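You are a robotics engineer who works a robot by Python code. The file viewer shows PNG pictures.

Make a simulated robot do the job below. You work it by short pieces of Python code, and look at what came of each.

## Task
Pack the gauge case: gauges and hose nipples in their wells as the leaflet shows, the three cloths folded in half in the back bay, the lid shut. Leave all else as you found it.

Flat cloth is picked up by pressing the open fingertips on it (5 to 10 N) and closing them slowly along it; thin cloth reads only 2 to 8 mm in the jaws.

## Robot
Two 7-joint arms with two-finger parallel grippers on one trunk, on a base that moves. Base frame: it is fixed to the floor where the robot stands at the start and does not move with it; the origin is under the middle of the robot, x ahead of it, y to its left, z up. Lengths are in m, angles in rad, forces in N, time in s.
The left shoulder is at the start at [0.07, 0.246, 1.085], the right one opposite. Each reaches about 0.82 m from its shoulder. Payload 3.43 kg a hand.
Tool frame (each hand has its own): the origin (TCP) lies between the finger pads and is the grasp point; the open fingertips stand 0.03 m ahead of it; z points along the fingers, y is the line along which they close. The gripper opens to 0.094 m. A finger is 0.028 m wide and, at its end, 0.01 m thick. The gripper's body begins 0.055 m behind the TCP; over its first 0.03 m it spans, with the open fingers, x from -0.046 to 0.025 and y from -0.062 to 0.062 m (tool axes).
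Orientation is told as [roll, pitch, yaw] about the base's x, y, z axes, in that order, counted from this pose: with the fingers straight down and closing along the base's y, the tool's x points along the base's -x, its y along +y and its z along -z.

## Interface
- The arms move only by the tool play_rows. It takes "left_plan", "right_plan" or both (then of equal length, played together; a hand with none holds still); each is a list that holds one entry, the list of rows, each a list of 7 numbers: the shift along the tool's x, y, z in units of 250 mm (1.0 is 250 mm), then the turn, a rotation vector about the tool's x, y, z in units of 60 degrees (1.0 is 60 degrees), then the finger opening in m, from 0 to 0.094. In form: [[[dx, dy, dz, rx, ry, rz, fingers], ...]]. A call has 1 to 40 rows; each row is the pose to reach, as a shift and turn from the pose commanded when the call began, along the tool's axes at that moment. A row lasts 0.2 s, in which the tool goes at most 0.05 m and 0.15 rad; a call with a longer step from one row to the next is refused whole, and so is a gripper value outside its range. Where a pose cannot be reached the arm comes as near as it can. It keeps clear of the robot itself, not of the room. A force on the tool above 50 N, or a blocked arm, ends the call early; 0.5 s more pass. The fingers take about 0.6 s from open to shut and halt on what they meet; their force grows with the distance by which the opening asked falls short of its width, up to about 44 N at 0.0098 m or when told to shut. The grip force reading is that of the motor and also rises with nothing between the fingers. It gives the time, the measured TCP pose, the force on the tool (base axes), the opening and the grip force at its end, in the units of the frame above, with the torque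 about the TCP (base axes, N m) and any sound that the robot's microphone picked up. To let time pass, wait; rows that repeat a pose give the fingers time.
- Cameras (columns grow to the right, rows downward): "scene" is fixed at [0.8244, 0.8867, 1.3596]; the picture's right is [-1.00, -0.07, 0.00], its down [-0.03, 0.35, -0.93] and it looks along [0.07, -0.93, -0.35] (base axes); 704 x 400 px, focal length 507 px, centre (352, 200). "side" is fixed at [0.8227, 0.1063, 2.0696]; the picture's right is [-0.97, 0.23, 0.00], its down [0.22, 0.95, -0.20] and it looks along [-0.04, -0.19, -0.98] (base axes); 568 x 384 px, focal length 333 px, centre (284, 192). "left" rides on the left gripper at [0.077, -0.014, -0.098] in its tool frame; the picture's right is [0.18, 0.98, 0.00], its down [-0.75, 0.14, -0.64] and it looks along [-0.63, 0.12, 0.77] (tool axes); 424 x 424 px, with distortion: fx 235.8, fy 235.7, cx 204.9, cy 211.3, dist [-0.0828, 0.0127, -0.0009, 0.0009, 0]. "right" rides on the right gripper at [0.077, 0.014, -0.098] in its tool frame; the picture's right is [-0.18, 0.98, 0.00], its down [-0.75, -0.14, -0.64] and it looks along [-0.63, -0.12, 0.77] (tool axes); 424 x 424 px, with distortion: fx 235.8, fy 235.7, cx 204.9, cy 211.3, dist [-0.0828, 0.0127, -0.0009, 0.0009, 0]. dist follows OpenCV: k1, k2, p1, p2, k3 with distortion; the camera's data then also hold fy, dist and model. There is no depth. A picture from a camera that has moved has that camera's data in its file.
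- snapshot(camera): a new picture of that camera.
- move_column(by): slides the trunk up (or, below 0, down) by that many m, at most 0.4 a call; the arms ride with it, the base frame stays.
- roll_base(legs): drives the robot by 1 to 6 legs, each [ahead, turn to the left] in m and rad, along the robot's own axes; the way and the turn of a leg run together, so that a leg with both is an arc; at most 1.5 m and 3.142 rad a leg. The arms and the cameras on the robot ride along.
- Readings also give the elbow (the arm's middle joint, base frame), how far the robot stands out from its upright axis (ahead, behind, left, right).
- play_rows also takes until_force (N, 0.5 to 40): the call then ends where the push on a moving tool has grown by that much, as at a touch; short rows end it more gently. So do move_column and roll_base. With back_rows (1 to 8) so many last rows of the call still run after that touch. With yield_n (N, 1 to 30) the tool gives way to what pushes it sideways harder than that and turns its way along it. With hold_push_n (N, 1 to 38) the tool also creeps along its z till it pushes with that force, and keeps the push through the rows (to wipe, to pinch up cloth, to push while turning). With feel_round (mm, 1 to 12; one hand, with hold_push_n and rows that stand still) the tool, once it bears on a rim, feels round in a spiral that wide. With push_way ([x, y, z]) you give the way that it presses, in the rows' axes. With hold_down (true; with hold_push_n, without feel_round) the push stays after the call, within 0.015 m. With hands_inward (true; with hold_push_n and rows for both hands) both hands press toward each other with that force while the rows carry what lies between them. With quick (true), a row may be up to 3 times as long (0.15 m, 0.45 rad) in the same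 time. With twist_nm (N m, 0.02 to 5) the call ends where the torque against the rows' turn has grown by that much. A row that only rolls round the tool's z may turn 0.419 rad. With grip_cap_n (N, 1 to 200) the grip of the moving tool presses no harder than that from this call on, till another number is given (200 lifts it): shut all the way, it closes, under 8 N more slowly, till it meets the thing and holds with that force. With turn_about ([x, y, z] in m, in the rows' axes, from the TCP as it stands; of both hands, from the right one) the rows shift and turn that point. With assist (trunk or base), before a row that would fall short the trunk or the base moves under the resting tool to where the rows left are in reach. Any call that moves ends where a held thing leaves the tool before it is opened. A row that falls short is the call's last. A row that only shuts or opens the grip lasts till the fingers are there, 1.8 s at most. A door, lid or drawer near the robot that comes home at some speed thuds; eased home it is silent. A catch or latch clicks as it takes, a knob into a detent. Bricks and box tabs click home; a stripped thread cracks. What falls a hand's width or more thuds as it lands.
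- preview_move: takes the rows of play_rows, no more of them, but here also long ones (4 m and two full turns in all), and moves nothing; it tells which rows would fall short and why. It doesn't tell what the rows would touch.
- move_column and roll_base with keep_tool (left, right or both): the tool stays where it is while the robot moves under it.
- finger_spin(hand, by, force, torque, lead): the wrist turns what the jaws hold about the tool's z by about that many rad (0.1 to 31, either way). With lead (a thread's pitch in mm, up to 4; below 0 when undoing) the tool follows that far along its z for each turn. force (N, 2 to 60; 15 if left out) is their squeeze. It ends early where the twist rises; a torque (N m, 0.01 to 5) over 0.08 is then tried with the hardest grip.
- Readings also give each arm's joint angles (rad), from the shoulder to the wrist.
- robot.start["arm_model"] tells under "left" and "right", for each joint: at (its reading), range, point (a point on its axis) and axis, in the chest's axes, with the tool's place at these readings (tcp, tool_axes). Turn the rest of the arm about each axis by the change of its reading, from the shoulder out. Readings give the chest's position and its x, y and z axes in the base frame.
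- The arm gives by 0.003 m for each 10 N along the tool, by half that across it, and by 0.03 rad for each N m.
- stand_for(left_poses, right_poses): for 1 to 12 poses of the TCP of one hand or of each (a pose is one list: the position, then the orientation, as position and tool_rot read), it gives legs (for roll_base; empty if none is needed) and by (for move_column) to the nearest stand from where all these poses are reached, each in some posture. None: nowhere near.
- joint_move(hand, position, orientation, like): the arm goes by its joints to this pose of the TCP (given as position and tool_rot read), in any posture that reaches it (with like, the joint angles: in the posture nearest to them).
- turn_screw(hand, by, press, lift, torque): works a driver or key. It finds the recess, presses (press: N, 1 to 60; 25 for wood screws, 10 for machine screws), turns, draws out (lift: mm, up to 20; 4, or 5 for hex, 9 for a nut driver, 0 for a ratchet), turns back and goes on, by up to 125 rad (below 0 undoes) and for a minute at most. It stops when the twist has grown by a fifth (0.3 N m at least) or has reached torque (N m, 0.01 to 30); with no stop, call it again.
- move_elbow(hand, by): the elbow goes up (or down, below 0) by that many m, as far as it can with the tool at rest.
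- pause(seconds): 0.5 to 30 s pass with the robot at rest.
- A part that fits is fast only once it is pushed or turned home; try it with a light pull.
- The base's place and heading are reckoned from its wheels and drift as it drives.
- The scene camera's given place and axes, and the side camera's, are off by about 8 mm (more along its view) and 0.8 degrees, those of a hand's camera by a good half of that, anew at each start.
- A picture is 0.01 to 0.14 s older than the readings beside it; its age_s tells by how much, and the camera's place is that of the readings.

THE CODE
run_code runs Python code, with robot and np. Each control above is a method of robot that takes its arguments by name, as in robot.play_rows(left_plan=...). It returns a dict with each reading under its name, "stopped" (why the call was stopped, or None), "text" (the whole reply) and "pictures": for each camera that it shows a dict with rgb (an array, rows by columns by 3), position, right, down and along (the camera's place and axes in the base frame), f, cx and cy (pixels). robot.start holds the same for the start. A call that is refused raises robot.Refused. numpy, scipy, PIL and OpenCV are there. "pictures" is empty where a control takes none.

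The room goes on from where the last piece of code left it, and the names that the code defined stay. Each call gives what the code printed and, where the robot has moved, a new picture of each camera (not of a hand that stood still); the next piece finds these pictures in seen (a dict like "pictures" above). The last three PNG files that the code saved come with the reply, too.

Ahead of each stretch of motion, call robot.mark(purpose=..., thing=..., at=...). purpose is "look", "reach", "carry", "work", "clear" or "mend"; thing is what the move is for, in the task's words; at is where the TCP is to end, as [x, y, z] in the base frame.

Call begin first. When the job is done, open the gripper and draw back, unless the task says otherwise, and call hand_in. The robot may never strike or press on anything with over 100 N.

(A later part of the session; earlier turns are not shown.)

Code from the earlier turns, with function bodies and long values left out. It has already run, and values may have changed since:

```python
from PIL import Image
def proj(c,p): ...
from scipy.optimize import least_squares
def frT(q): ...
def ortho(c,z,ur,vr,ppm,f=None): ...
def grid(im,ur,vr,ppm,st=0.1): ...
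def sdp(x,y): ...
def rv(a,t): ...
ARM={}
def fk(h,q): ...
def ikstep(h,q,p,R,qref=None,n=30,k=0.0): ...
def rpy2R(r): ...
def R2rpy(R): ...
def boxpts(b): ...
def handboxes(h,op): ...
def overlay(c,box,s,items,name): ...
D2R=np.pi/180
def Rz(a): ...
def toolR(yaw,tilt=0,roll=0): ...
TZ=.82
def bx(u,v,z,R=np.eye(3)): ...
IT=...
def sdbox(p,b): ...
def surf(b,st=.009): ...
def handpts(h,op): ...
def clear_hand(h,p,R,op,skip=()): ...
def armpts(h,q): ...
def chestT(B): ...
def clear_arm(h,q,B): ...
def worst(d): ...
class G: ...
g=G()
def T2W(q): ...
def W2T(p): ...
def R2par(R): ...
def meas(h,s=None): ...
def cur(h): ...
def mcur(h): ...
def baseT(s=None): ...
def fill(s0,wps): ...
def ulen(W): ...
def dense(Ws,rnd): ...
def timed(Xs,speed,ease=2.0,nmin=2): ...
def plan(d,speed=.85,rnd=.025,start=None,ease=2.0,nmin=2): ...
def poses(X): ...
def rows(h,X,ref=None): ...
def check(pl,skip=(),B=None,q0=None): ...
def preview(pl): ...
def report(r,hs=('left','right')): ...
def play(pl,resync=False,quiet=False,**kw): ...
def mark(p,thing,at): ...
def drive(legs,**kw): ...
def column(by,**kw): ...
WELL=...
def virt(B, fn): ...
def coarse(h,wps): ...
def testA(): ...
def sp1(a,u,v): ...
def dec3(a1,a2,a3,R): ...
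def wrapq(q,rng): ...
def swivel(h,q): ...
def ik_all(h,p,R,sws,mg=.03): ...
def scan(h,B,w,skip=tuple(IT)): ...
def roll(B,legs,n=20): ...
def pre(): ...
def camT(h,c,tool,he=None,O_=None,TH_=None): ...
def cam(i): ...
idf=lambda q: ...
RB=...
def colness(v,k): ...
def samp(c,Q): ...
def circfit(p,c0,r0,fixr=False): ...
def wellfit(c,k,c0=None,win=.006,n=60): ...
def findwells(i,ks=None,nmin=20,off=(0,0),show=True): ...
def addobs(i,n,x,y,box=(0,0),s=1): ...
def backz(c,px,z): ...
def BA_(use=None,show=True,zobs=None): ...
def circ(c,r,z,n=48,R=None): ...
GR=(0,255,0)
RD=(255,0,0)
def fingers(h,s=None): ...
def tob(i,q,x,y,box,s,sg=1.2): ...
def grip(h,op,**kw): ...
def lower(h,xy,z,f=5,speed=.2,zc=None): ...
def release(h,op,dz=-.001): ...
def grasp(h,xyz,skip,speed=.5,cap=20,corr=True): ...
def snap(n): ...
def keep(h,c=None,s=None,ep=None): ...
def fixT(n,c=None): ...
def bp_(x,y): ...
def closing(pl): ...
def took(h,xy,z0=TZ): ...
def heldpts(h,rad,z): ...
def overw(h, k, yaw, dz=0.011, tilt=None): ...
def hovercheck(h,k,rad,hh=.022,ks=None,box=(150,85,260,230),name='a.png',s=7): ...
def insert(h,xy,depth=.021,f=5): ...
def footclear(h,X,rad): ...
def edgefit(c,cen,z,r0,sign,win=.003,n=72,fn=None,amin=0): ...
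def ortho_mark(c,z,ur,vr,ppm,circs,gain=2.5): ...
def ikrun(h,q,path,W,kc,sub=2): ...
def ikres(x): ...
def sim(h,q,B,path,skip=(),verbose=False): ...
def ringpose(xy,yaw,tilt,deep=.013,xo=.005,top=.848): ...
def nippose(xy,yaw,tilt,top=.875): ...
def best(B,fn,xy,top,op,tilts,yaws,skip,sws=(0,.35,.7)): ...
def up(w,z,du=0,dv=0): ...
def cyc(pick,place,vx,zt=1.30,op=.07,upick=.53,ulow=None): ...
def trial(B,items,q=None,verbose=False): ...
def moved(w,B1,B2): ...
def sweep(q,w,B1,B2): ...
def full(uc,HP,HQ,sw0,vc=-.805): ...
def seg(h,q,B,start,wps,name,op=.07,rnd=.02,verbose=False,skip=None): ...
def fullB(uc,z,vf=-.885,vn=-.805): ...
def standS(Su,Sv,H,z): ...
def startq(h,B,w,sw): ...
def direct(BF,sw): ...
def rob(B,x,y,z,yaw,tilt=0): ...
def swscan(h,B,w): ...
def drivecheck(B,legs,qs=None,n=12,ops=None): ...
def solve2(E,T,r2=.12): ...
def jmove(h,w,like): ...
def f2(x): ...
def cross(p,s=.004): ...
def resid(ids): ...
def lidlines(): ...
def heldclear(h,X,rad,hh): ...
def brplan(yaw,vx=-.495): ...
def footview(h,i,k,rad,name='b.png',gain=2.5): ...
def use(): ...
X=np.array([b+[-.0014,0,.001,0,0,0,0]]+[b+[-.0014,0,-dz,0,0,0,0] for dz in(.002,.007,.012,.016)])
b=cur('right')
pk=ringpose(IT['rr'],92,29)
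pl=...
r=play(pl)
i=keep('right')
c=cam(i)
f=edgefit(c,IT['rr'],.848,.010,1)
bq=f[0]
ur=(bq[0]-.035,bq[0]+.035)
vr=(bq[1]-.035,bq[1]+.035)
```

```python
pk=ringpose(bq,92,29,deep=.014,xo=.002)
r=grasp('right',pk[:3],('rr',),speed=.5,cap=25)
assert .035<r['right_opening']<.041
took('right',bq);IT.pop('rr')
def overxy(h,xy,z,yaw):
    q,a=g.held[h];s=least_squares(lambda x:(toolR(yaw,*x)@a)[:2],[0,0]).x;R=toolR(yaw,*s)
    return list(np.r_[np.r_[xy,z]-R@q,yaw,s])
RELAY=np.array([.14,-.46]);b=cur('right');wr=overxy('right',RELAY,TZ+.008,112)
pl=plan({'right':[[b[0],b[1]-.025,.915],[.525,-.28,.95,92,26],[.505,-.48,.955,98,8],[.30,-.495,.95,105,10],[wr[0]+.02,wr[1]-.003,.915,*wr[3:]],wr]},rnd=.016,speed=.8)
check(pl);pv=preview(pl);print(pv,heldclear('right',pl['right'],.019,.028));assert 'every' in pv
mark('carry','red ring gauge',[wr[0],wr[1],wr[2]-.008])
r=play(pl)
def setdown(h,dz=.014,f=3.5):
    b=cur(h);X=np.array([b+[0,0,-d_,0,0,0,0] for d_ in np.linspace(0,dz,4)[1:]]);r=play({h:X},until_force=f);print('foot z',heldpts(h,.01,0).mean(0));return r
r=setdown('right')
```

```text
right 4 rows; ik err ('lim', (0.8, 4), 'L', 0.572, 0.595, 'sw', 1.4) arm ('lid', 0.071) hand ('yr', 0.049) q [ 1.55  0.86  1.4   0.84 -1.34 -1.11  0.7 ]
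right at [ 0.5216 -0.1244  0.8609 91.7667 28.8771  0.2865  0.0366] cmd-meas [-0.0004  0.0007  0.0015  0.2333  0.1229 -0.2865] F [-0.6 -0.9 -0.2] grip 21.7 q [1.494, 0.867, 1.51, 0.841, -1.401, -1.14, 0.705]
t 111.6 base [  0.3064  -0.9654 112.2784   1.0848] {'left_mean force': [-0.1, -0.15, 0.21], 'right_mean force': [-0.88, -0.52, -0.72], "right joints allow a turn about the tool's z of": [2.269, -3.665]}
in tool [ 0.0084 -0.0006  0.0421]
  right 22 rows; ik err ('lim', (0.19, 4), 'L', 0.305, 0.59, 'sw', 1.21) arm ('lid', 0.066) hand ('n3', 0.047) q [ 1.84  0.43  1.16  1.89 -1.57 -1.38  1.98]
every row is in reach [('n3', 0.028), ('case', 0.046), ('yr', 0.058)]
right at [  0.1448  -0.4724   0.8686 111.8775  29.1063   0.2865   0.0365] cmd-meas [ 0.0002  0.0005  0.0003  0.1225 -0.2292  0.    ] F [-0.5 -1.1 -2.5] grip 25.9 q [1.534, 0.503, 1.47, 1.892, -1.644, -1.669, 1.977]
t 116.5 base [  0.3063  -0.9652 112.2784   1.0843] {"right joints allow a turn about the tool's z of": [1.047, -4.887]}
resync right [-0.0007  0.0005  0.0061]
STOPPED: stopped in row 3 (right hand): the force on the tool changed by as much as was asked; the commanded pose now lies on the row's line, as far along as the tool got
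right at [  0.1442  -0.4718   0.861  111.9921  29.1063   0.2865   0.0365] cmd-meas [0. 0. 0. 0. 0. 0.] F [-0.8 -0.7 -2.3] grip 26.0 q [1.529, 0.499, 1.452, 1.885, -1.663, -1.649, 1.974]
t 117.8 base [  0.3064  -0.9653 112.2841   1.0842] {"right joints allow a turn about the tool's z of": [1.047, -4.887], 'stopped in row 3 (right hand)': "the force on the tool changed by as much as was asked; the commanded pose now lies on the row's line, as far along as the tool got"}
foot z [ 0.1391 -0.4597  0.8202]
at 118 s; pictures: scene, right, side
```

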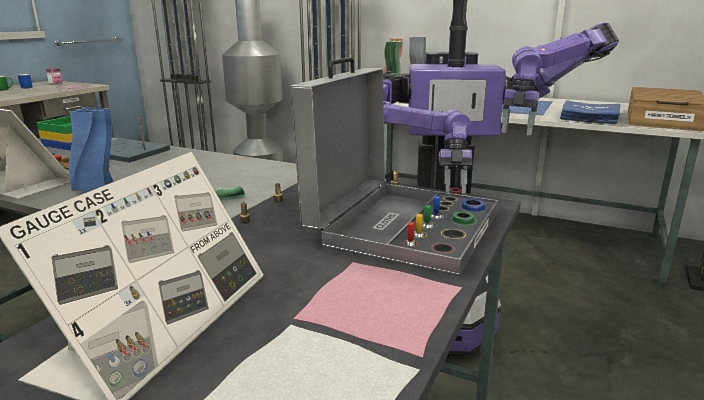

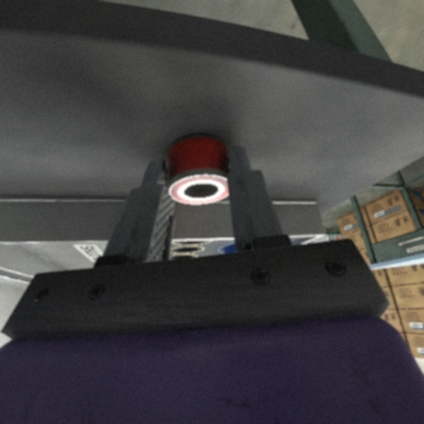

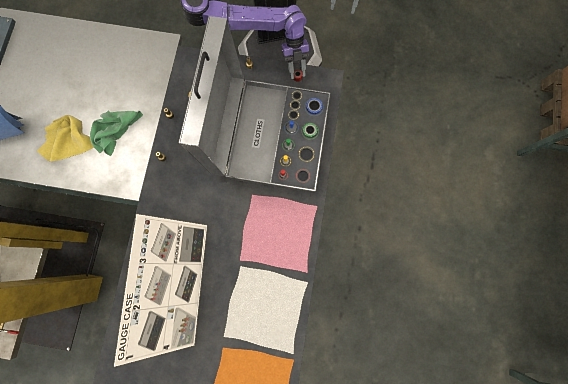

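```python
def armarm(pl,B=None):
    B=baseT() if B is None else B;c,Rb=chestT(B);n=len(next(iter(pl.values())));S_={}
    for h in ARM:
        q=np.array(g.st[h+'_joint angles'])
        X=pl.get(h,np.tile(cur(h),(n,1)));Q=sim(h,q,B,poses(X),tuple(IT))[0];L=[]
        for qq,(p,R,op) in zip(Q,poses(X)):
            P_,r_=armpts(h,qq);hp=np.vstack(handpts(h,op))[::3]@R.T+p;L.append((np.vstack([P_@Rb.T+c,hp]),np.r_[r_,np.zeros(len(hp))]))
        S_[h]=L
    return round(float(min((np.linalg.norm(a[0][:,None]-b_[0][None],axis=2)-a[1][:,None]-b_[1][None]).min() for a,b_ in zip(S_['left'],S_['right']))),3)
rr_=heldpts('right',.01,0).mean(0);IT['rr']=(rr_[0],rr_[1],.0185,.028)
mark('clear','red ring gauge',cur('right')+[0,0,.07,0,0,0,0])
r=grip('right',.058)
b=cur('right');pr=ringpose(IT['yr'],100,0);pk=ringpose(IT['rr'],90,24);bl=cur('left')
pl=plan({'right':[[b[0]+.005,b[1]-.015,.925],[.30,-.495,.95,105,10],[.51,-.48,.95,100,2,0,.068],[pr[0],pr[1]-.01,.935,100,0],[pr[0],pr[1],.91]],
         'left':[[bl[0],bl[1]+.005,1.015],[.04,-.63,.99,89,14,0,.06],[.11,-.52,.94,90,22],[pk[0],pk[1]-.025,.915,90,24,0],[pk[0],pk[1]-.018,.902]]},rnd=.018)
check(pl,skip=('rr',));pv=preview(pl);print(pv,armarm(pl));assert 'every' in pv
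mark('reach','red and yellow ring gauges',pk)
r=play(pl)
def ringview(h,k,rb,ro,name):
    i=keep(h);c=cam(i);f=edgefit(c,IT[k],.848,rb,1);print(h,i,f,np.round(IT[k][:2],4));bq=f[0];e=ro+.014;ur=(bq[0]-e,bq[0]+e);vr=(bq[1]-e,bq[1]+e)
    Image.fromarray(np.hstack([ortho_mark(c,z,ur,vr,int(250/e),[(bq,ro,GR),(bq,rb,GR)][:n],1.8) for z,n in((.848,2),(.82,1))])).save(name);return bq
qr=ringview('left','rr',.01,.0185,'a.png');qy=ringview('right','yr',.013,.022,'b.png')
```

```text
right at [  0.1446  -0.4727   0.861  111.9921  29.1063   0.2865   0.0575] cmd-meas [-0.0004  0.0009  0.      0.     -0.      0.    ] F [-1.  -0.9 -0.9] grip 0.0 q [1.529, 0.499, 1.452, 1.888, -1.663, -1.649, 1.977]
t 118.3 base [  0.3064  -0.9656 112.2784   1.0843] {'left_mean force': [0.07, -0.23, 0.24], 'right_mean force': [-1.15, -0.39, -1.25], "right joints allow a turn about the tool's z of": [1.047, -4.887]}
  right 17 rows; ik err ('lim', (0.24, 4), 'L', 0.319, 0.512, 'sw', 1.47) arm ('lid', 0.06) hand ('yr', 0.034) q [ 1.82  1.19  1.28  1.42 -0.88 -1.86  1.02]
  left 17 rows; ik err ('lim', (0.26, 4), 'L', 0.325, 0.441, 'sw', 0.76) arm ('table', 0.187) hand ('br_', 0.111) q [ 2.2   0.15  0.91  1.78 -1.17 -0.89  1.36]
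every row is in reach 0.101
right at [  0.5302  -0.2961   0.9084 100.1892  -0.1146   0.1146   0.0675] cmd-meas [-0.0012 -0.      0.0016 -0.1892  0.1146 -0.1146] F [0.3 0.  0.5] grip 0.0 q [1.669, 1.201, 1.482, 1.424, -0.913, -1.923, 1.054]
left at [ 0.1381 -0.487   0.9023 90.1624 24.0069  0.      0.0596] cmd-meas [ 0.001   0.0016 -0.0003 -0.1624 -0.0069  0.    ] F [ 0.3 -0.5 -0.1] grip 0.0 q [2.22, 0.15, 0.894, 1.789, -1.169, -0.874, 1.358]
t 122.2 base [  0.3066  -0.9653 112.2784   1.0845] {"left joints allow a turn about the tool's z of": [4.538, -2.269], "right joints allow a turn about the tool's z of": [1.92, -4.189]}
left 29 (array([ 0.1398, -0.4603]), np.float64(0.010055881176202076), 72, 0.00012058037647491808) [ 0.1391 -0.4597]
right 30 (array([ 0.5295, -0.301 ]), np.float64(0.012624950782465224), 72, 7.084843449070121e-05) [ 0.5299 -0.3011]
at 122 s; pictures: scene, right, left, side, a.png, b.png
```

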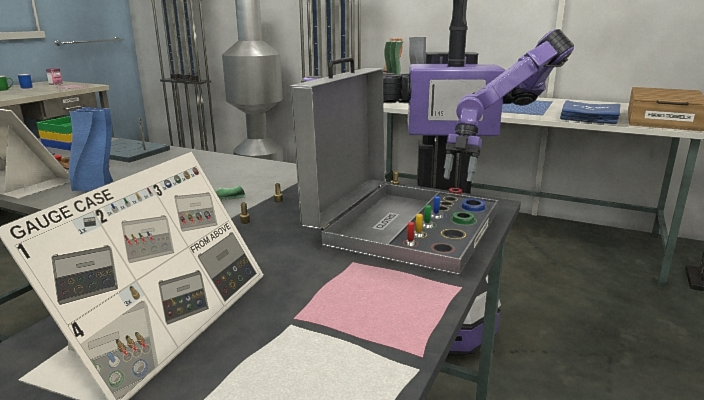

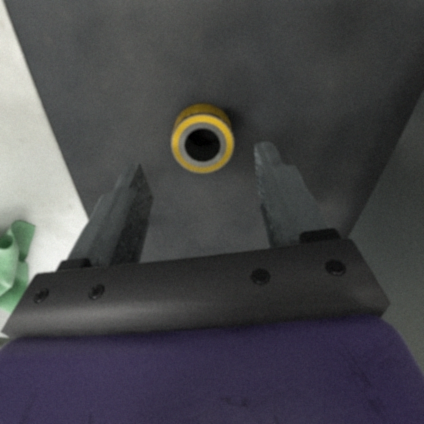

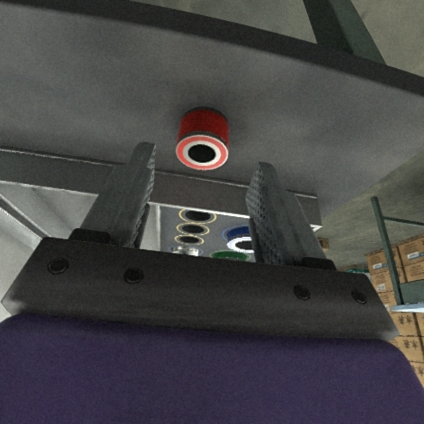

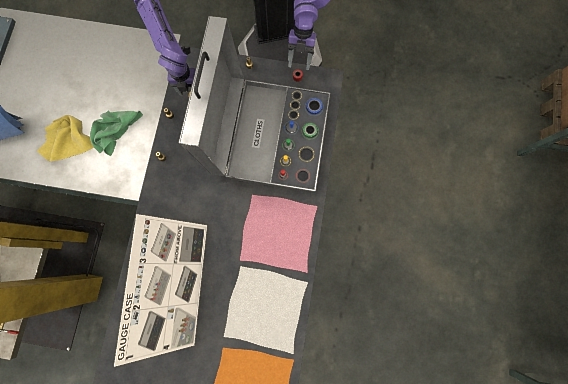

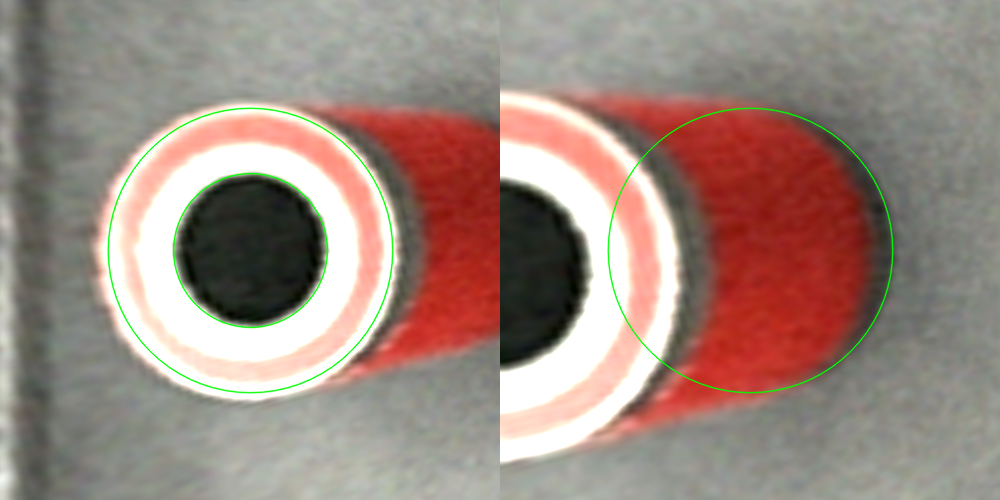

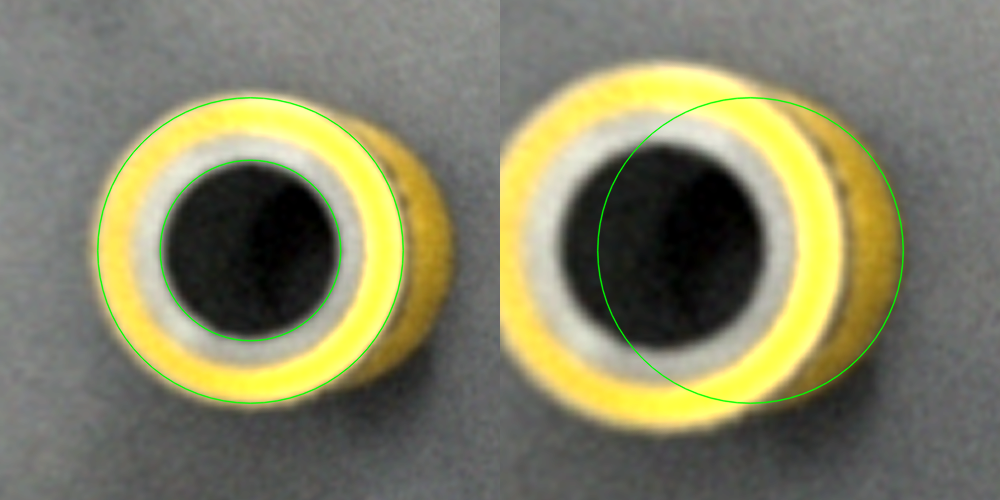

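```python
pk=ringpose(qr,90,24,deep=.0125,xo=.004);pr=ringpose(qy,100,0,deep=.015,xo=0)
for h,w in(('left',pk),('right',pr)): w[:3]=list(np.array(w[:3])+.7*(cur(h)-mcur(h))[:3])
pl=plan({'left':[pk],'right':[pr]},speed=.5);check(pl,skip=('rr','yr'))
r=play(closing(pl),grip_cap_n=27)
assert .035<r['left_opening']<.04 and .042<r['right_opening']<.047
took('left',qr);took('right',qy);IT.pop('rr');IT.pop('yr')
iG=keep('left')
RELAY=np.array([.175,-.462]);b=cur('right');bl=cur('left');wr=overxy('right',RELAY,TZ+.008,100)
pl=plan({'right':[[b[0],b[1]-.01,.925],[.505,-.48,.95],[.30,-.495,.95],[wr[0]+.015,wr[1]-.003,.915,*wr[3:]],wr],
         'left':[[bl[0]-.005,bl[1]-.015,.925],[.02,-.475,.965,100],[-.07,-.46,.975,108],[-.09,-.455,.975,111],[-.1,-.45,.975,112]]},rnd=.016,speed=.8)
check(pl);pv=preview(pl);print(pv,heldclear('right',pl['right'],.022,.028),heldclear('left',pl['left'],.0185,.028),armarm(pl));assert 'every' in pv
mark('carry','yellow and red ring gauges',[wr[0],wr[1],wr[2]-.008])
r=play(pl)
r=setdown('right')
```

```text
left 4 rows; ik err ('lim', (0.48, 2), 'L', 0.443, 0.46, 'sw', 0.74) arm ('table', 0.148) hand ('table', 0.084) q [ 2.12  0.08  0.85  1.69 -1.23 -0.82  1.35]
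  right 4 rows; ik err ('lim', (0.96, 6), 'L', 0.508, 0.511, 'sw', 1.46) arm ('lid', 0.073) hand ('n2', 0.061) q [ 1.68  1.21  1.35  1.45 -0.98 -1.75  0.99]
left at [ 0.1397 -0.4688  0.8649 90.1051 24.1215 -0.      0.037 ] cmd-meas [ 0.0008  0.0012 -0.0006 -0.1051 -0.1215  0.    ] F [-1.1  0.6  1.5] grip 25.9 q [2.138, 0.082, 0.852, 1.7, -1.225, -0.817, 1.353]
right at [  0.5292  -0.3012   0.8618 100.1892  -0.       0.1146   0.0437] cmd-meas [-0.0006  0.0002  0.0023 -0.1892  0.     -0.1146] F [ 0.2 -0.   0.3] grip 26.3 q [1.59, 1.215, 1.464, 1.452, -0.995, -1.787, 1.004]
t 124.9 base [  0.3065  -0.9649 112.2841   1.0818] {'left_mean force': [-0.33, -0.32, 0.81], 'right_mean force': [-0.09, -0.23, 0.29], "left joints allow a turn about the tool's z of": [4.363, -2.094], "right joints allow a turn about the tool's z of": [2.094, -4.014]}
in tool [ 0.0105 -0.0001  0.0445]
in tool [-0.0002 -0.0004  0.0418]
  right 17 rows; ik err ('lim', (0.29, 4), 'L', 0.333, 0.505, 'sw', 1.23) arm ('lid', 0.035) hand ('lid', 0.045) q [ 1.82  0.44  1.2   1.59 -0.88 -1.56  1.76]
  left 17 rows; ik err ('lim', (0.5, 2), 'L', 0.44, 0.492, 'sw', 0.92) arm ('table', 0.157) hand ('table', 0.094) q [ 2.24  0.52  0.82  1.53 -0.97 -1.14  1.14]
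every row is in reach [('n3', 0.034), ('case', 0.045), ('lid', 0.07)] [('case', 0.048), ('br_', 0.101), ('n3', 0.172)] 0.157
right at [  0.1758  -0.4619   0.8699 100.1892  -0.       0.1146   0.0437] cmd-meas [-0.0007 -0.0003 -0.0001 -0.1892  0.      0.    ] F [ 0.1 -0.3 -1.9] grip 26.2 q [1.567, 0.489, 1.508, 1.599, -1.004, -1.819, 1.89]
left at [ -0.1008  -0.4525   0.9754 112.3932  24.2934  -0.1146   0.037 ] cmd-meas [ 0.0008  0.0025 -0.0004 -0.3932 -0.2934  0.1146] F [ 0.5 -1.3 -1.5] grip 26.1 q [2.278, 0.501, 0.764, 1.548, -0.949, -1.091, 1.133]
t 129.5 base [  0.3061  -0.965  112.2841   1.0841] {"left joints allow a turn about the tool's z of": [4.363, -2.793], "right joints allow a turn about the tool's z of": [2.094, -5.411]}
resync right [ 0.0009 -0.0003  0.0059]
STOPPED: stopped in row 3 (right hand): the force on the tool changed by as much as was asked; the commanded pose now lies on the row's line, as far along as the tool got
right at [  0.1761  -0.4621   0.8617 100.1892  -0.       0.1146   0.0437] cmd-meas [0. 0. 0. 0. 0. 0.] F [ 0.1 -0.2 -1.2] grip 26.2 q [1.562, 0.489, 1.494, 1.597, -1.021, -1.794, 1.88]
t 130.8 base [  0.3062  -0.9652 112.2841   1.084 ] {"right joints allow a turn about the tool's z of": [2.094, -5.236], 'stopped in row 3 (right hand)': "the force on the tool changed by as much as was asked; the commanded pose now lies on the row's line, as far along as the tool got"}
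foot z [ 0.1759 -0.462   0.8199]
at 131 s; pictures: scene, right, left, side
```

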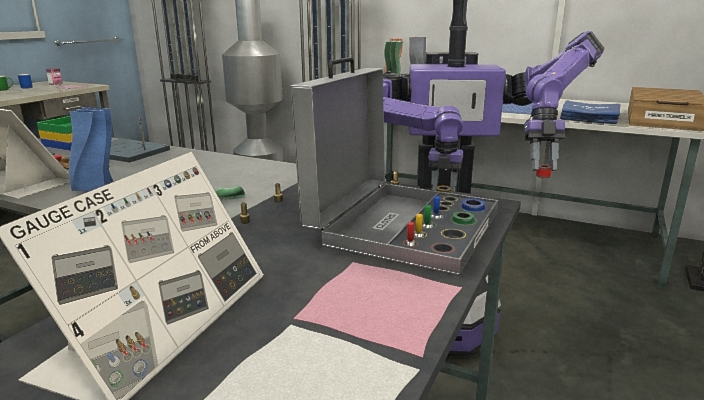

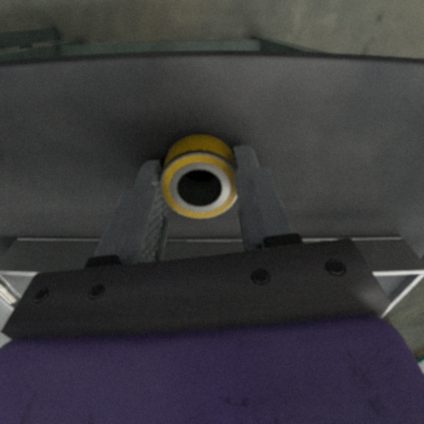

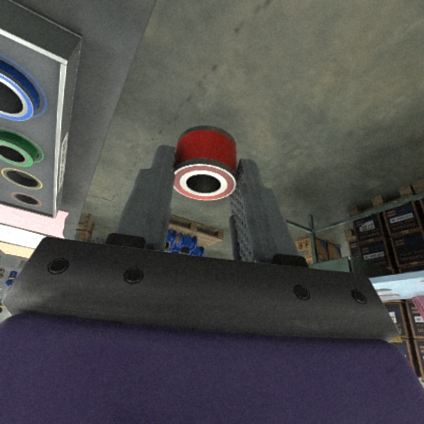

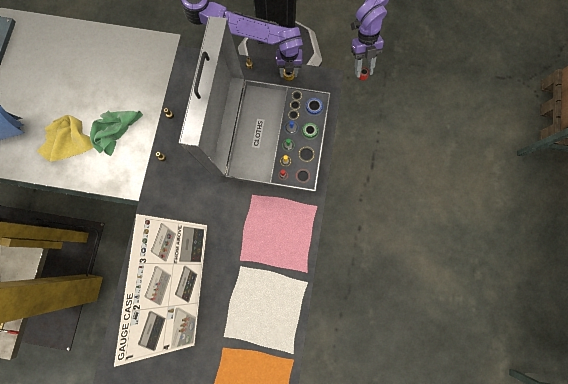

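```python
yy=heldpts('right',.01,0).mean(0);IT['yr']=(yy[0],yy[1],.022,.028)
mark('clear','yellow ring gauge',cur('right')+[0,0,.07,0,0,0,0])
r=grip('right',.06)
b=cur('right')
pl=plan({'right':[[b[0]+.003,b[1]-.01,.925],[.30,-.495,.95],[.50,-.48,.95,104,6,0,.04],[.50,-.39,.96,110,20]]},rnd=.018)
q=check(pl,skip=('yr',));pv=preview(pl);print(pv);assert 'every' in pv
B=baseT();legsN=[[.176,-21.3*D2R]];drivecheck(B,legsN,{'left':np.array(g.st['left_joint angles']),'right':q})
BN=np.r_[roll(B,legsN)[-1],B[3]]
print(np.round(moved(pl['right'][-1],B,BN),3),np.round(moved(cur('left'),B,BN),3))
print(scan('right',BN,nippose(IT['n1'],84,30))[0],scan('left',BN,overw('left','rr',90))[0])
```

```text
right at [  0.1764  -0.4629   0.8615 100.1892  -0.       0.1146   0.0597] cmd-meas [-0.0003  0.0007  0.0002  0.      0.      0.    ] F [ 0.5 -0.3  0.5] grip 0.0 q [1.562, 0.489, 1.492, 1.599, -1.021, -1.794, 1.881]
t 131.6 base [  0.3062  -0.9653 112.2841   1.0841] {'left_mean force': [-0.26, -1.27, -1.16], 'right_mean force': [0.21, 0.03, 0.1], "right joints allow a turn about the tool's z of": [2.094, -5.236]}
  right 13 rows; ik err ('lim', (0.23, 4), 'L', 0.317, 0.477, 'sw', 1.64) arm ('lid', 0.032) hand ('n3', 0.043) q [ 1.93  1.59  1.38  2.11 -1.16 -1.71  1.09]
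every row is in reach
end [ 0.271 -0.794 90.984] {'base': 0.012, 'chest': 0.17, 'left hand br_': 0.089, 'right arm lid': 0.076, 'right hand lid': 0.048, 'right hand n2': 0.102, 'left hand gr_': 0.077, 'left hand gp_': 0.052}
[ 0.66  -0.328  0.96  88.7   20.     0.   ] [ 0.08  -0.166  0.975 90.7   24.     0.   ]
0.585 0.596
at 132 s; pictures: scene, right, side
```

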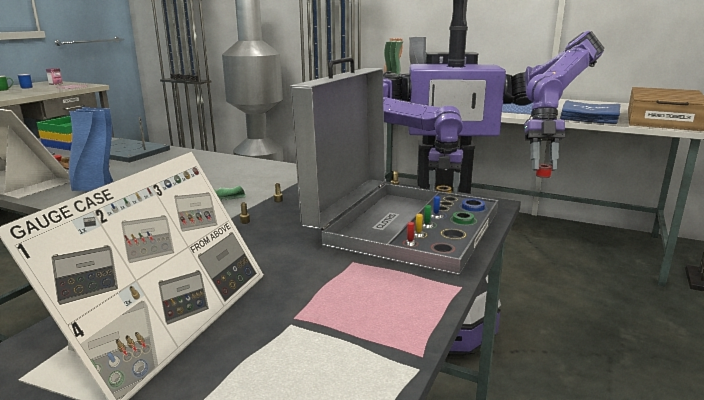

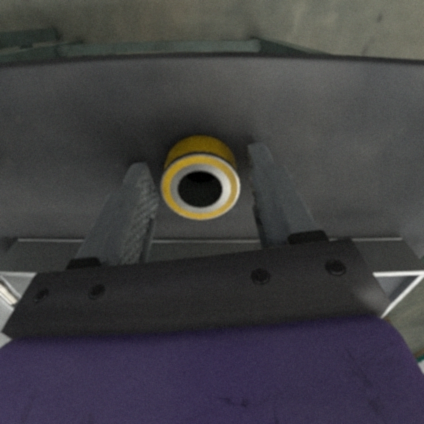

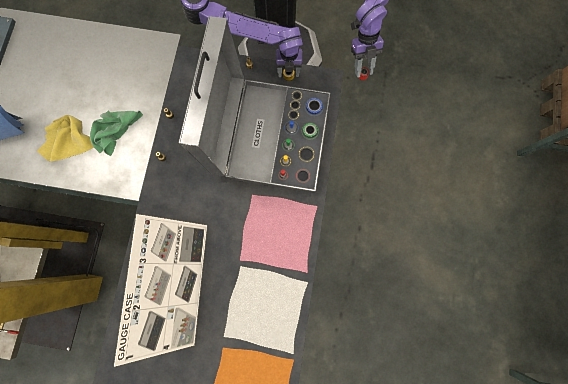

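```python
r=play(pl)
mark('carry','red ring gauge',overw('left','rr',90))
legsN=[[.170,-21.3*D2R]]
r=drive(legsN);g.ep=4;g.EP[4]=(g.O.copy(),g.TH)
i=keep('left');findwells(i,nmin=16);iR=keep('right');print(i,iR)
c=cam(iR);overlay(c,(60,0,424,280),3.5,sum([[(circ(g.PT[n],.007,.875),GR,True),(circ(g.PT[n],.0125,.82),GR,True)] for n in('nip1','nip2')],[]),'a.png')
```

```text
right at [  0.5006  -0.391    0.9589 109.7003  19.8816   0.2292   0.0399] cmd-meas [-0.0006  0.001   0.0011  0.2997  0.1184 -0.2292] F [-0.6 -1.4 -0.3] grip 0.1 q [1.803, 1.595, 1.501, 2.117, -1.157, -1.7, 1.091]
t 135.2 base [  0.3063  -0.9651 112.2841   1.0852] {"right joints allow a turn about the tool's z of": [1.92, -4.014]}
left at [ 0.0715 -0.1721  0.976  91.5948 24.408  -0.1719  0.037 ] cmd-meas [ 0.0015  0.0022 -0.0005 -0.3936 -0.4076  0.1148] F [-0.6 -1.1 -1.8] grip 26.7 q [2.278, 0.501, 0.761, 1.55, -0.951, -1.086, 1.131]
right at [ 0.6551 -0.3278  0.959  88.9592 19.8816  0.1719  0.0399] cmd-meas [-0.0002  0.0012  0.0011  0.2999  0.1181 -0.2292] F [-0.9 -0.1 -0.5] grip 0.0 q [1.803, 1.595, 1.499, 2.119, -1.159, -1.698, 1.091]
t 137.4 base [ 0.27   -0.7956 91.4621  1.0853] 
32 yp d(mm) [3.  1.2] r 19.3 37 0.04
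32 gp d(mm) [2.9 1.4] r 22.8 50 0.05
32 yr d(mm) [3.  1.6] r 28.6 51 0.05
32 33
at 137 s; pictures: scene, right, left, side, a.png
```

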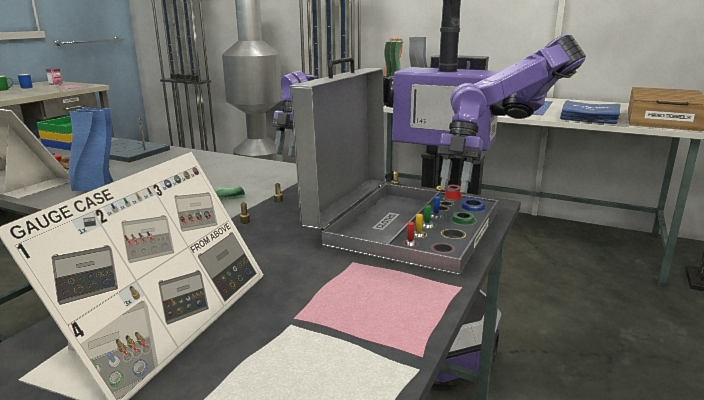

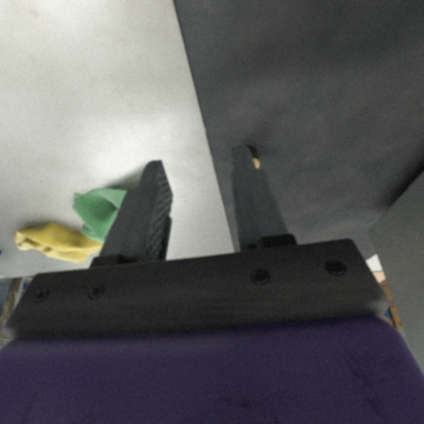

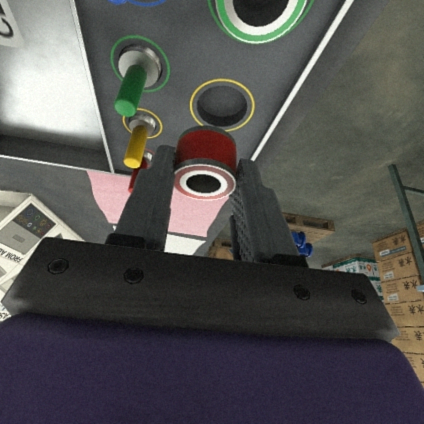

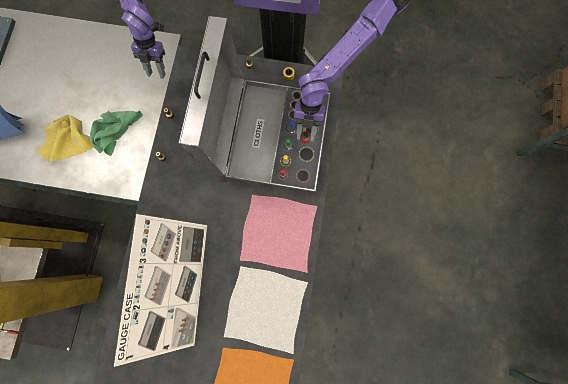

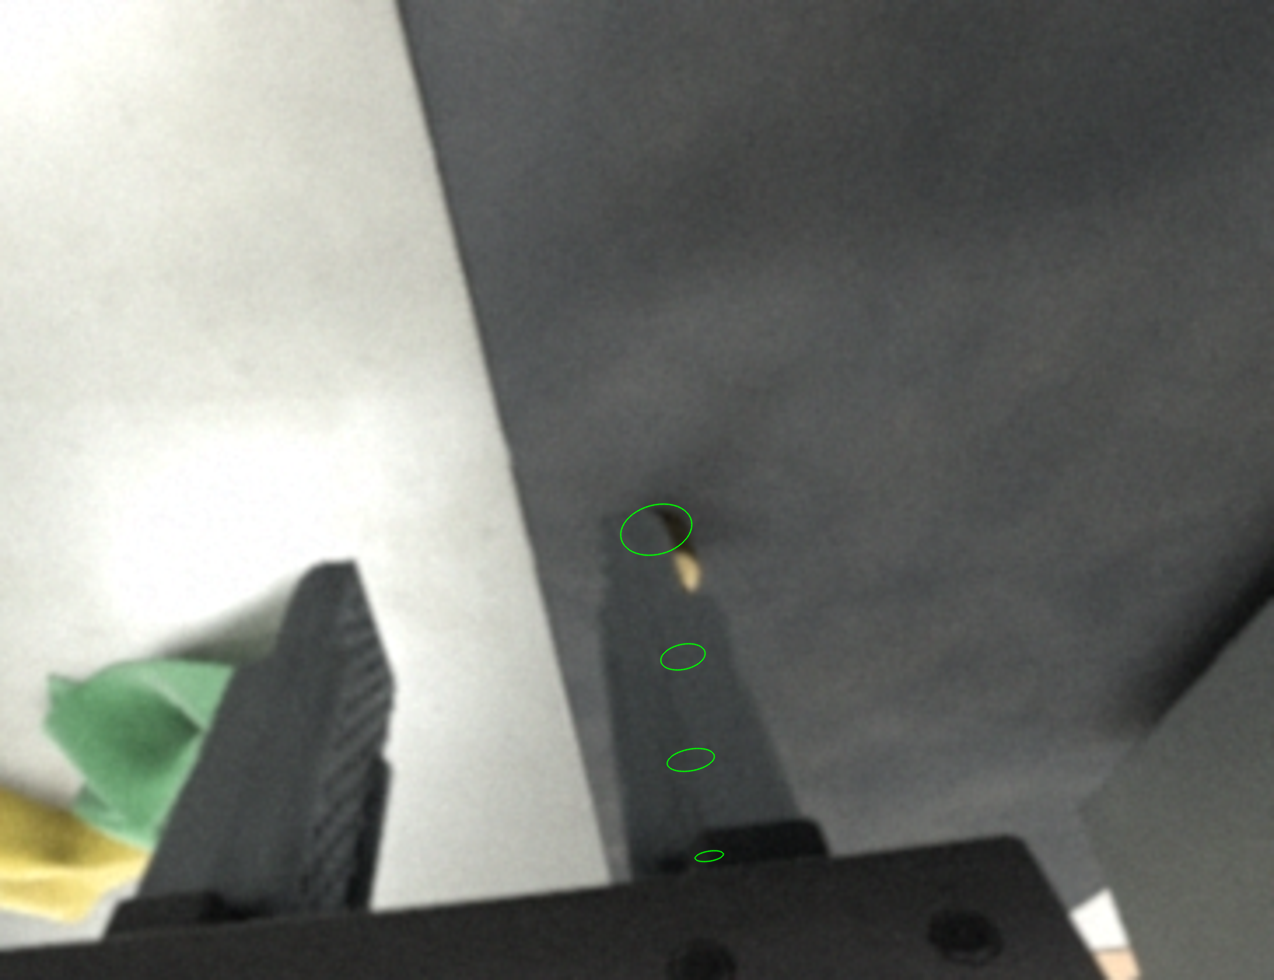

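```python
def localize(ids=None,sh=.006):
    ids=ids or [i for i in use() if g.pics[i]['ep']==g.ep];O0,T0=g.EP[g.ep];c0=np.array(g.st['chest position'])*[1,1,0]
    def ep(x): return c0+Rz(x[2])@(O0-c0)+[x[0],x[1],0],T0+x[2]
    def f(x):
        r=[x[:2]/.05,[x[2]/sh]]
        for i in ids:
            p=g.pics[i];c=camT(p['h'],p['c'],p['tool'],None,*ep(x))
            for k,px in p.get('arcs',{}).items():
                xy=backz(p['c'],px[::3],0);d=c['along']+xy[:,:1]*c['right']+xy[:,1:]*c['down'];t=(g.ZW-c['position'][2])/d[:,2];q=c['position']+d*t[:,None]
                r.append((np.hypot(*(q[:,:2]-WELL[k]).T)-RB[k])/.0008)
            for n,uv in p['obs'].items(): r.append((proj(c,g.PT[n])-uv)/.8)
        return np.concatenate(r)
    s=least_squares(f,np.zeros(3),x_scale=.001);g.EP[g.ep]=ep(s.x);g.O,g.TH=g.EP[g.ep];print('localize',s.x,np.sqrt(np.mean(s.fun**2)).round(2),baseT())
localize()
wl=overw('left','rr',90,dz=.012);pk=nippose(IT['n1'],84,28);bl=cur('left')
pl=plan({'left':[[wl[0]+.003,wl[1]-.03,.955,*wl[3:]],wl],'right':[[.61,-.17,.965,85,27,0,.036],[pk[0]-.003,pk[1]-.028,.922,84,28,0]]},rnd=.02,speed=.75)
check(pl);pv=preview(pl);print(pv,heldclear('left',pl['left'],.0185,.028));assert 'every' in pv
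r=play(pl)
i=hovercheck('left','rr',.0185,hh=.028,box=(140,70,270,220),s=5,ks=['rr','yr','rp','yp']);footview('left',i,'rr',.0185)
def nipview(h,k,name,box=(140,60,270,220)):
    i=keep(h);c=cam(i);n=IT[k];f=edgefit(c,n,.875,.0045,1,win=.003);print(h,i,f,np.round(n[:2],4));n=f[0]
    overlay(c,box,6,[(circ(n,.0125,TZ),GR,True),(circ(n,.0125,TZ+.02),GR,True),(circ(n,.007,.875),RD,True)]+fingers(h),name);return n
q1=nipview('right','n1','c.png')
```

```text
localize [ 0.002   0.0004 -0.002 ] 0.11 [ 0.2684 -0.7967 91.5746  1.0853]
  left 10 rows; ik err ('lim', (0.62, 2), 'L', 0.496, 0.601, 'sw', 0.85) arm ('case', 0.154) hand ('rp_', 0.046) q [ 1.84  0.22  0.83  0.76 -0.75 -1.1   0.69]
  right 10 rows; ik err ('lim', (0.42, 4), 'L', 0.366, 0.563, 'sw', 1.32) arm ('lid', 0.132) hand ('n1', 0.029) q [ 1.77  0.73  1.24  1.1  -1.27 -1.21  0.88]
every row is in reach [('case', 0.006), ('gp_', 0.041), ('yp_', 0.041)]
left at [ 0.0523 -0.0572  0.9109 90.6187 24.408   0.2292  0.037 ] cmd-meas [ 0.0016  0.0015 -0.001  -0.6187 -0.2865 -0.2292] F [-0.3 -1.5 -1.2] grip 26.5 q [1.834, 0.258, 0.895, 0.801, -0.834, -1.119, 0.747]
right at [ 0.5983 -0.0742  0.92   83.5713 27.7885  0.2292  0.0369] cmd-meas [-0.0014  0.0008  0.002   0.4287  0.2115 -0.2292] F [-1.2 -0.5 -0.6] grip 0.1 q [1.616, 0.759, 1.503, 1.11, -1.393, -1.326, 0.916]
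t 139.9 base [ 0.2689 -0.7961 91.5672  1.0849] {"left joints allow a turn about the tool's z of": [3.84, -2.443], "right joints allow a turn about the tool's z of": [2.094, -3.84]}
34 rr d(mm) [0.1 0.5] r 25.3 39 0.05
34 yr d(mm) [-0.   0.5] r 28.7 23 0.04
34 rp d(mm) [0.2 0.5] r 16.7 47 0.07
34 yp d(mm) [0.1 0.5] r 19.5 35 0.04
pic 34 foot-well mm [-1.8 -1.3 13. ]
px per mm 8.695
right 35 (array([ 0.6014, -0.0331]), np.float64(0.004199248208361732), 72, 0.0002301715821475806) [ 0.6011 -0.0341]
at 140 s; pictures: scene, right, left, side, a.png, b.png, c.png
```

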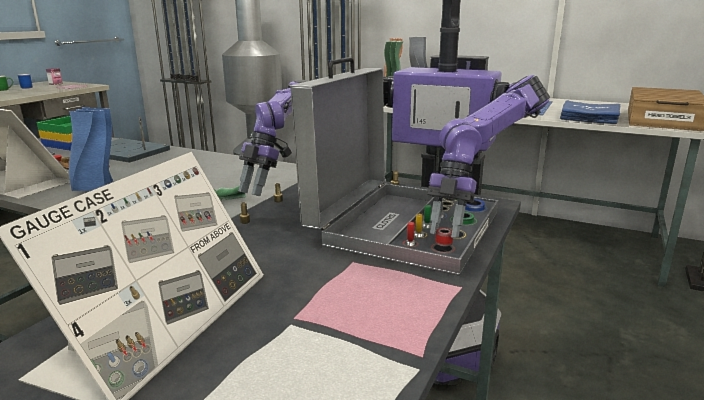

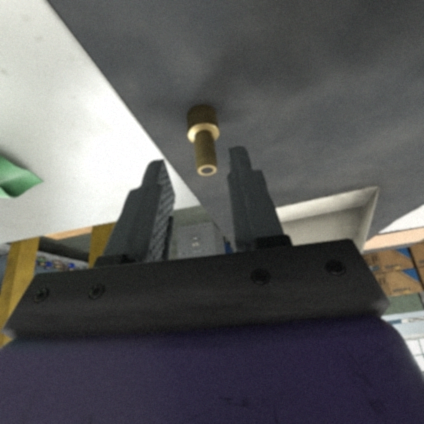

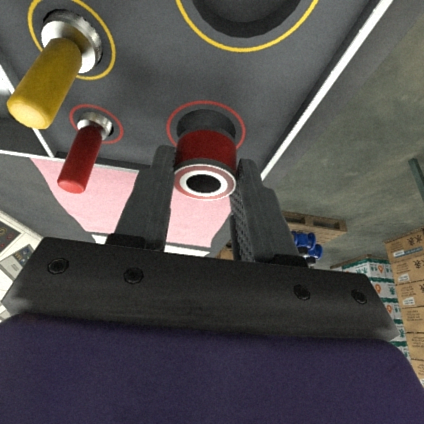

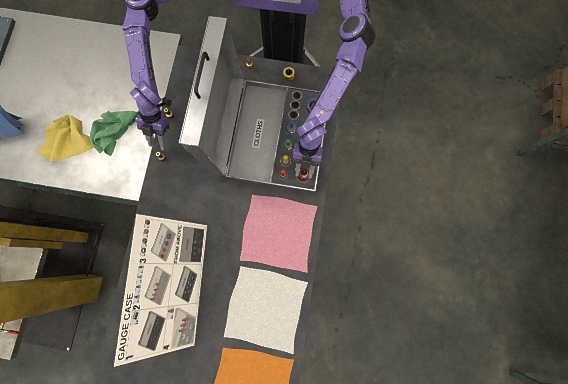

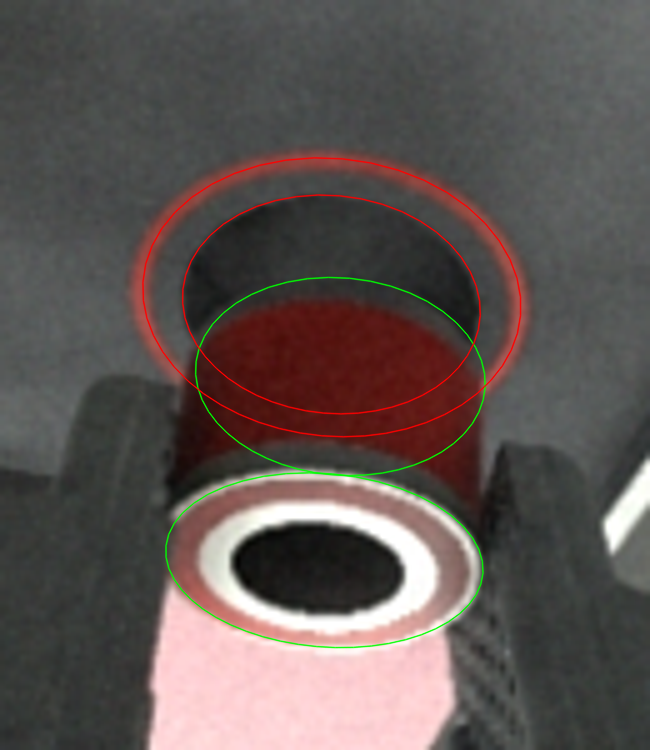

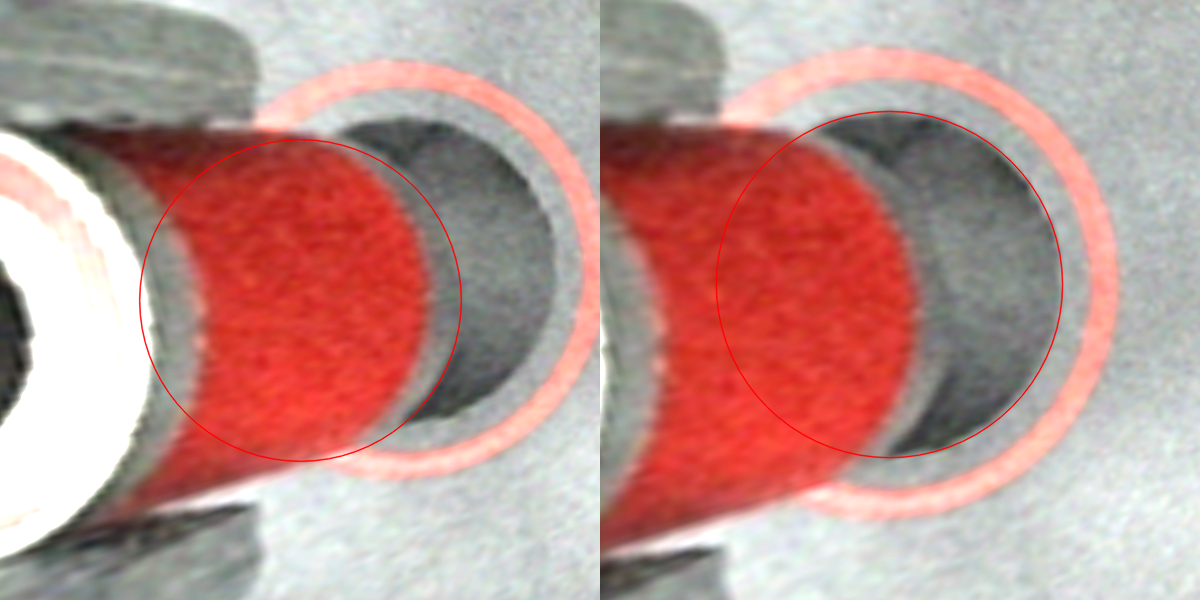

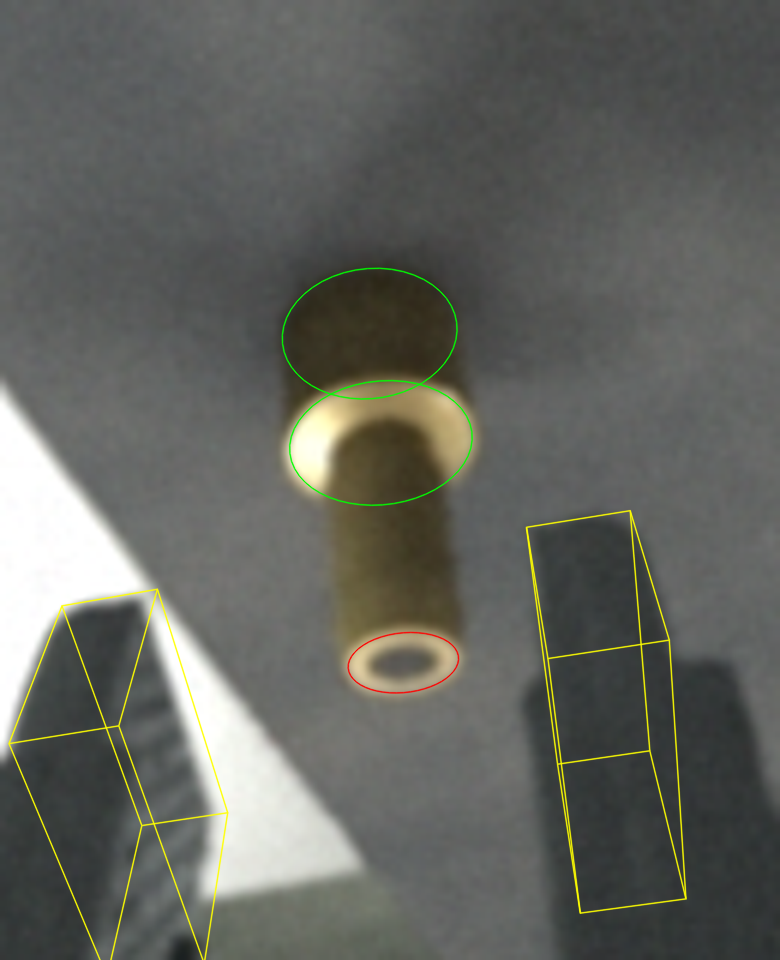

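```python
def insert(h,xy,depth=.021,f=5):
    foot=heldpts(h,.01,0).mean(0);b=cur(h);t=b[:2]+np.array(xy)-foot[:2]-.6*(b-mcur(h))[:2];zt=b[2]-(foot[2]-g.ZW)-depth
    pl=plan({h:[[t[0],t[1],b[2]-.004],[t[0],t[1],zt]]},speed=.2,rnd=0,ease=1)
    r=play(pl,until_force=f);ft=heldpts(h,.01,0).mean(0);d=g.ZW-ft[2];print('depth in well',round(d,4),'foot-target mm',((ft[:2]-xy)*1e3).round(1));return d
f=wellfit(cam(34),'rr')
d=insert('left',f['c']+[-.0003,0],depth=.016,f=4)
if d>.007:
    mark('clear','red ring gauge',cur('left')+[0,0,.07,0,0,0,0])
    r=grip('left',.052)
    i=keep('left');c=cam(i)
    for z in(.864,.866,.868): print(z,edgefit(c,f['c'],z,.010,1))
    print(f['c']);IT['rr_']=(*WELL['rr'],.0185,.046)
```

```text
resync left [-0.0014 -0.0008  0.0052]
STOPPED: stopped in row 4 (left hand): the force on the tool changed by as much as was asked; the commanded pose now lies on the row's line, as far along as the tool got
left at [ 0.0536 -0.0561  0.8861 90.676  24.5799 -0.      0.037 ] cmd-meas [0. 0. 0. 0. 0. 0.] F [-0.4 -1.6  0.8] grip 26.4 q [1.794, 0.244, 0.873, 0.785, -0.845, -1.063, 0.733]
t 141.9 base [ 0.2688 -0.7964 91.5725  1.0849] {"left joints allow a turn about the tool's z of": [3.84, -2.443], 'stopped in row 4 (left hand)': "the force on the tool changed by as much as was asked; the commanded pose now lies on the row's line, as far along as the tool got"}
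depth in well 0.0117 foot-target mm [-0.2 -0.6]
left at [ 0.0525 -0.0562  0.8861 90.2176 24.5799  0.      0.052 ] cmd-meas [ 0.0011  0.0002  0.      0.4584  0.     -0.    ] F [-0.3 -0.8  0.8] grip 0.1 q [1.794, 0.25, 0.874, 0.791, -0.845, -1.061, 0.721]
t 142.4 base [ 0.2687 -0.7962 91.5672  1.0849] {'left_mean force': [-0.69, -1.01, 0.85], 'right_mean force': [-1.08, 0.38, -0.79], "left joints allow a turn about the tool's z of": [3.84, -2.443]}
0.864 (array([ 0.0539, -0.044 ]), np.float64(0.010324763513803495), 72, 8.163313600166106e-05)
0.866 (array([ 0.0542, -0.047 ]), np.float64(0.010064369891616732), 72, 7.932682818902568e-05)
0.868 (array([ 0.0545, -0.05  ]), np.float64(0.009803836431705891), 72, 7.717335516800165e-05)
[ 0.054  -0.0466]
at 142 s; pictures: scene, left, side
```

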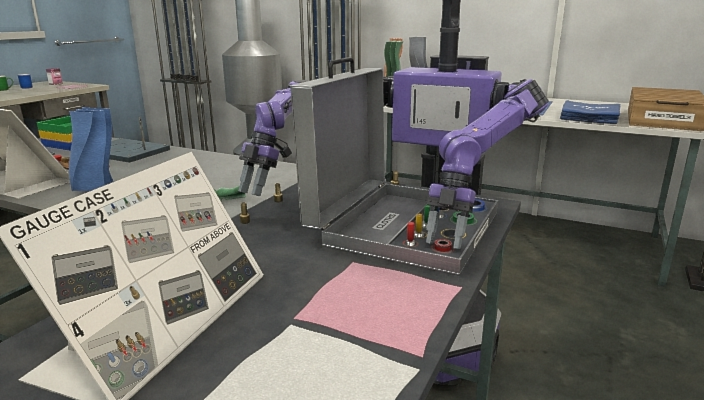

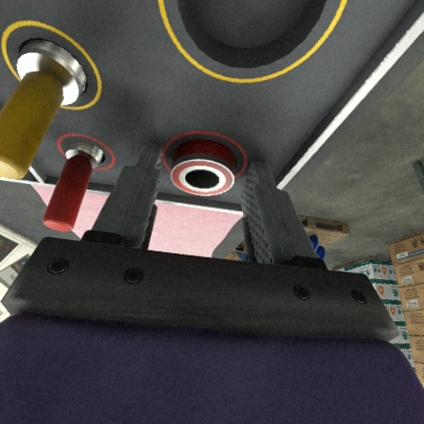

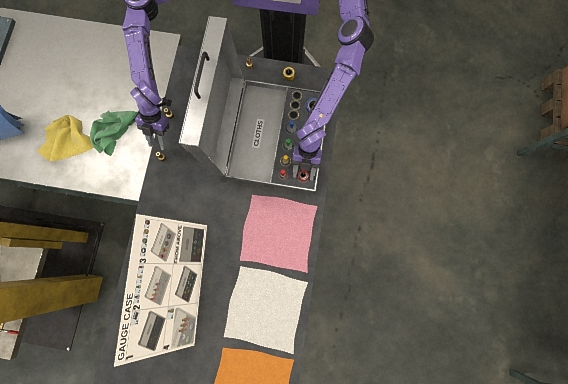

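```python
pk=nippose(q1,84,28);pk[:3]=list(np.array(pk[:3])+.6*(cur('right')-mcur('right'))[:3]);py=ringpose(IT['yr'],90,0,xo=0);bl=cur('left');b=cur('right')
pl=plan({'left':[[bl[0],bl[1]-.03,.955,90,22,0],[.10,-.3,.965,90,8,0,.066],[py[0],py[1]+.005,.945,90,0,0],[py[0],py[1],.91]],
         'right':[[*(b[:3]+(np.array(pk[:3])-b[:3])*f_),84,28,0] for f_ in(.3,.7,.95,1)]},rnd=.02)
check(pl,skip=('n1','rr_','yr'));pv=preview(pl);print(pv);assert 'every' in pv
X=pl['right'];L=X[-1].copy();L[6]=0;pl['right']=np.vstack([X,L]);pl['left']=np.vstack([pl['left'],pl['left'][-1]])
mark('reach','yellow ring gauge and hose nipple',py)
r=play(pl,grip_cap_n=22)
took('right',q1)
qy=ringview('left','yr',.013,.022,'a.png')
iN=keep('right');overlay(cam(iN),(150,85,260,230),6,[(heldpts('right',.0125,0),GR,True),(heldpts('right',.0125,.02),GR,True),(heldpts('right',.007,.055),RD,True)],'b.png')
```

```text
left 14 rows; ik err ('lim', (0.22, 4), 'L', 0.313, 0.596, 'sw', 0.81) arm ('lid', 0.138) hand ('rp_', 0.02) q [ 2.43  0.48  0.87  2.3  -0.75 -1.14  1.67]
  right 14 rows; ik err ('lim', (0.82, 4), 'L', 0.564, 0.593, 'sw', 1.22) arm ('lid', 0.132) hand ('n2', 0.047) q [ 1.68  0.58  1.16  0.85 -1.18 -1.08  0.73]
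every row is in reach
left at [ 0.1729 -0.4629  0.9108 89.8166 -0.     -0.1146  0.066 ] cmd-meas [ 0.0031  0.0009 -0.0008  0.1834  0.      0.1146] F [-0.2  0.5  0.2] grip 0.1 q [2.496, 0.443, 0.82, 2.306, -0.712, -1.082, 1.602]
right at [ 0.601  -0.0449  0.8759 83.5713 27.903   0.2865  0.0159] cmd-meas [-0.0017  0.0009  0.0021  0.4287  0.097  -0.2865] F [-1.2 -0.5  0. ] grip 21.6 q [1.531, 0.618, 1.504, 0.852, -1.398, -1.21, 0.766]
t 146.8 base [ 0.2688 -0.7964 91.5672  1.0852] {"left joints allow a turn about the tool's z of": [5.76, -2.269], "right joints allow a turn about the tool's z of": [2.269, -3.665]}
in tool [0.0157 0.0007 0.0549]
left 37 (array([ 0.1761, -0.4616]), np.float64(0.012827730118602765), 72, 7.985332385785199e-05) [ 0.1759 -0.462 ]
at 147 s; pictures: scene, right, left, side, a.png, b.png
```

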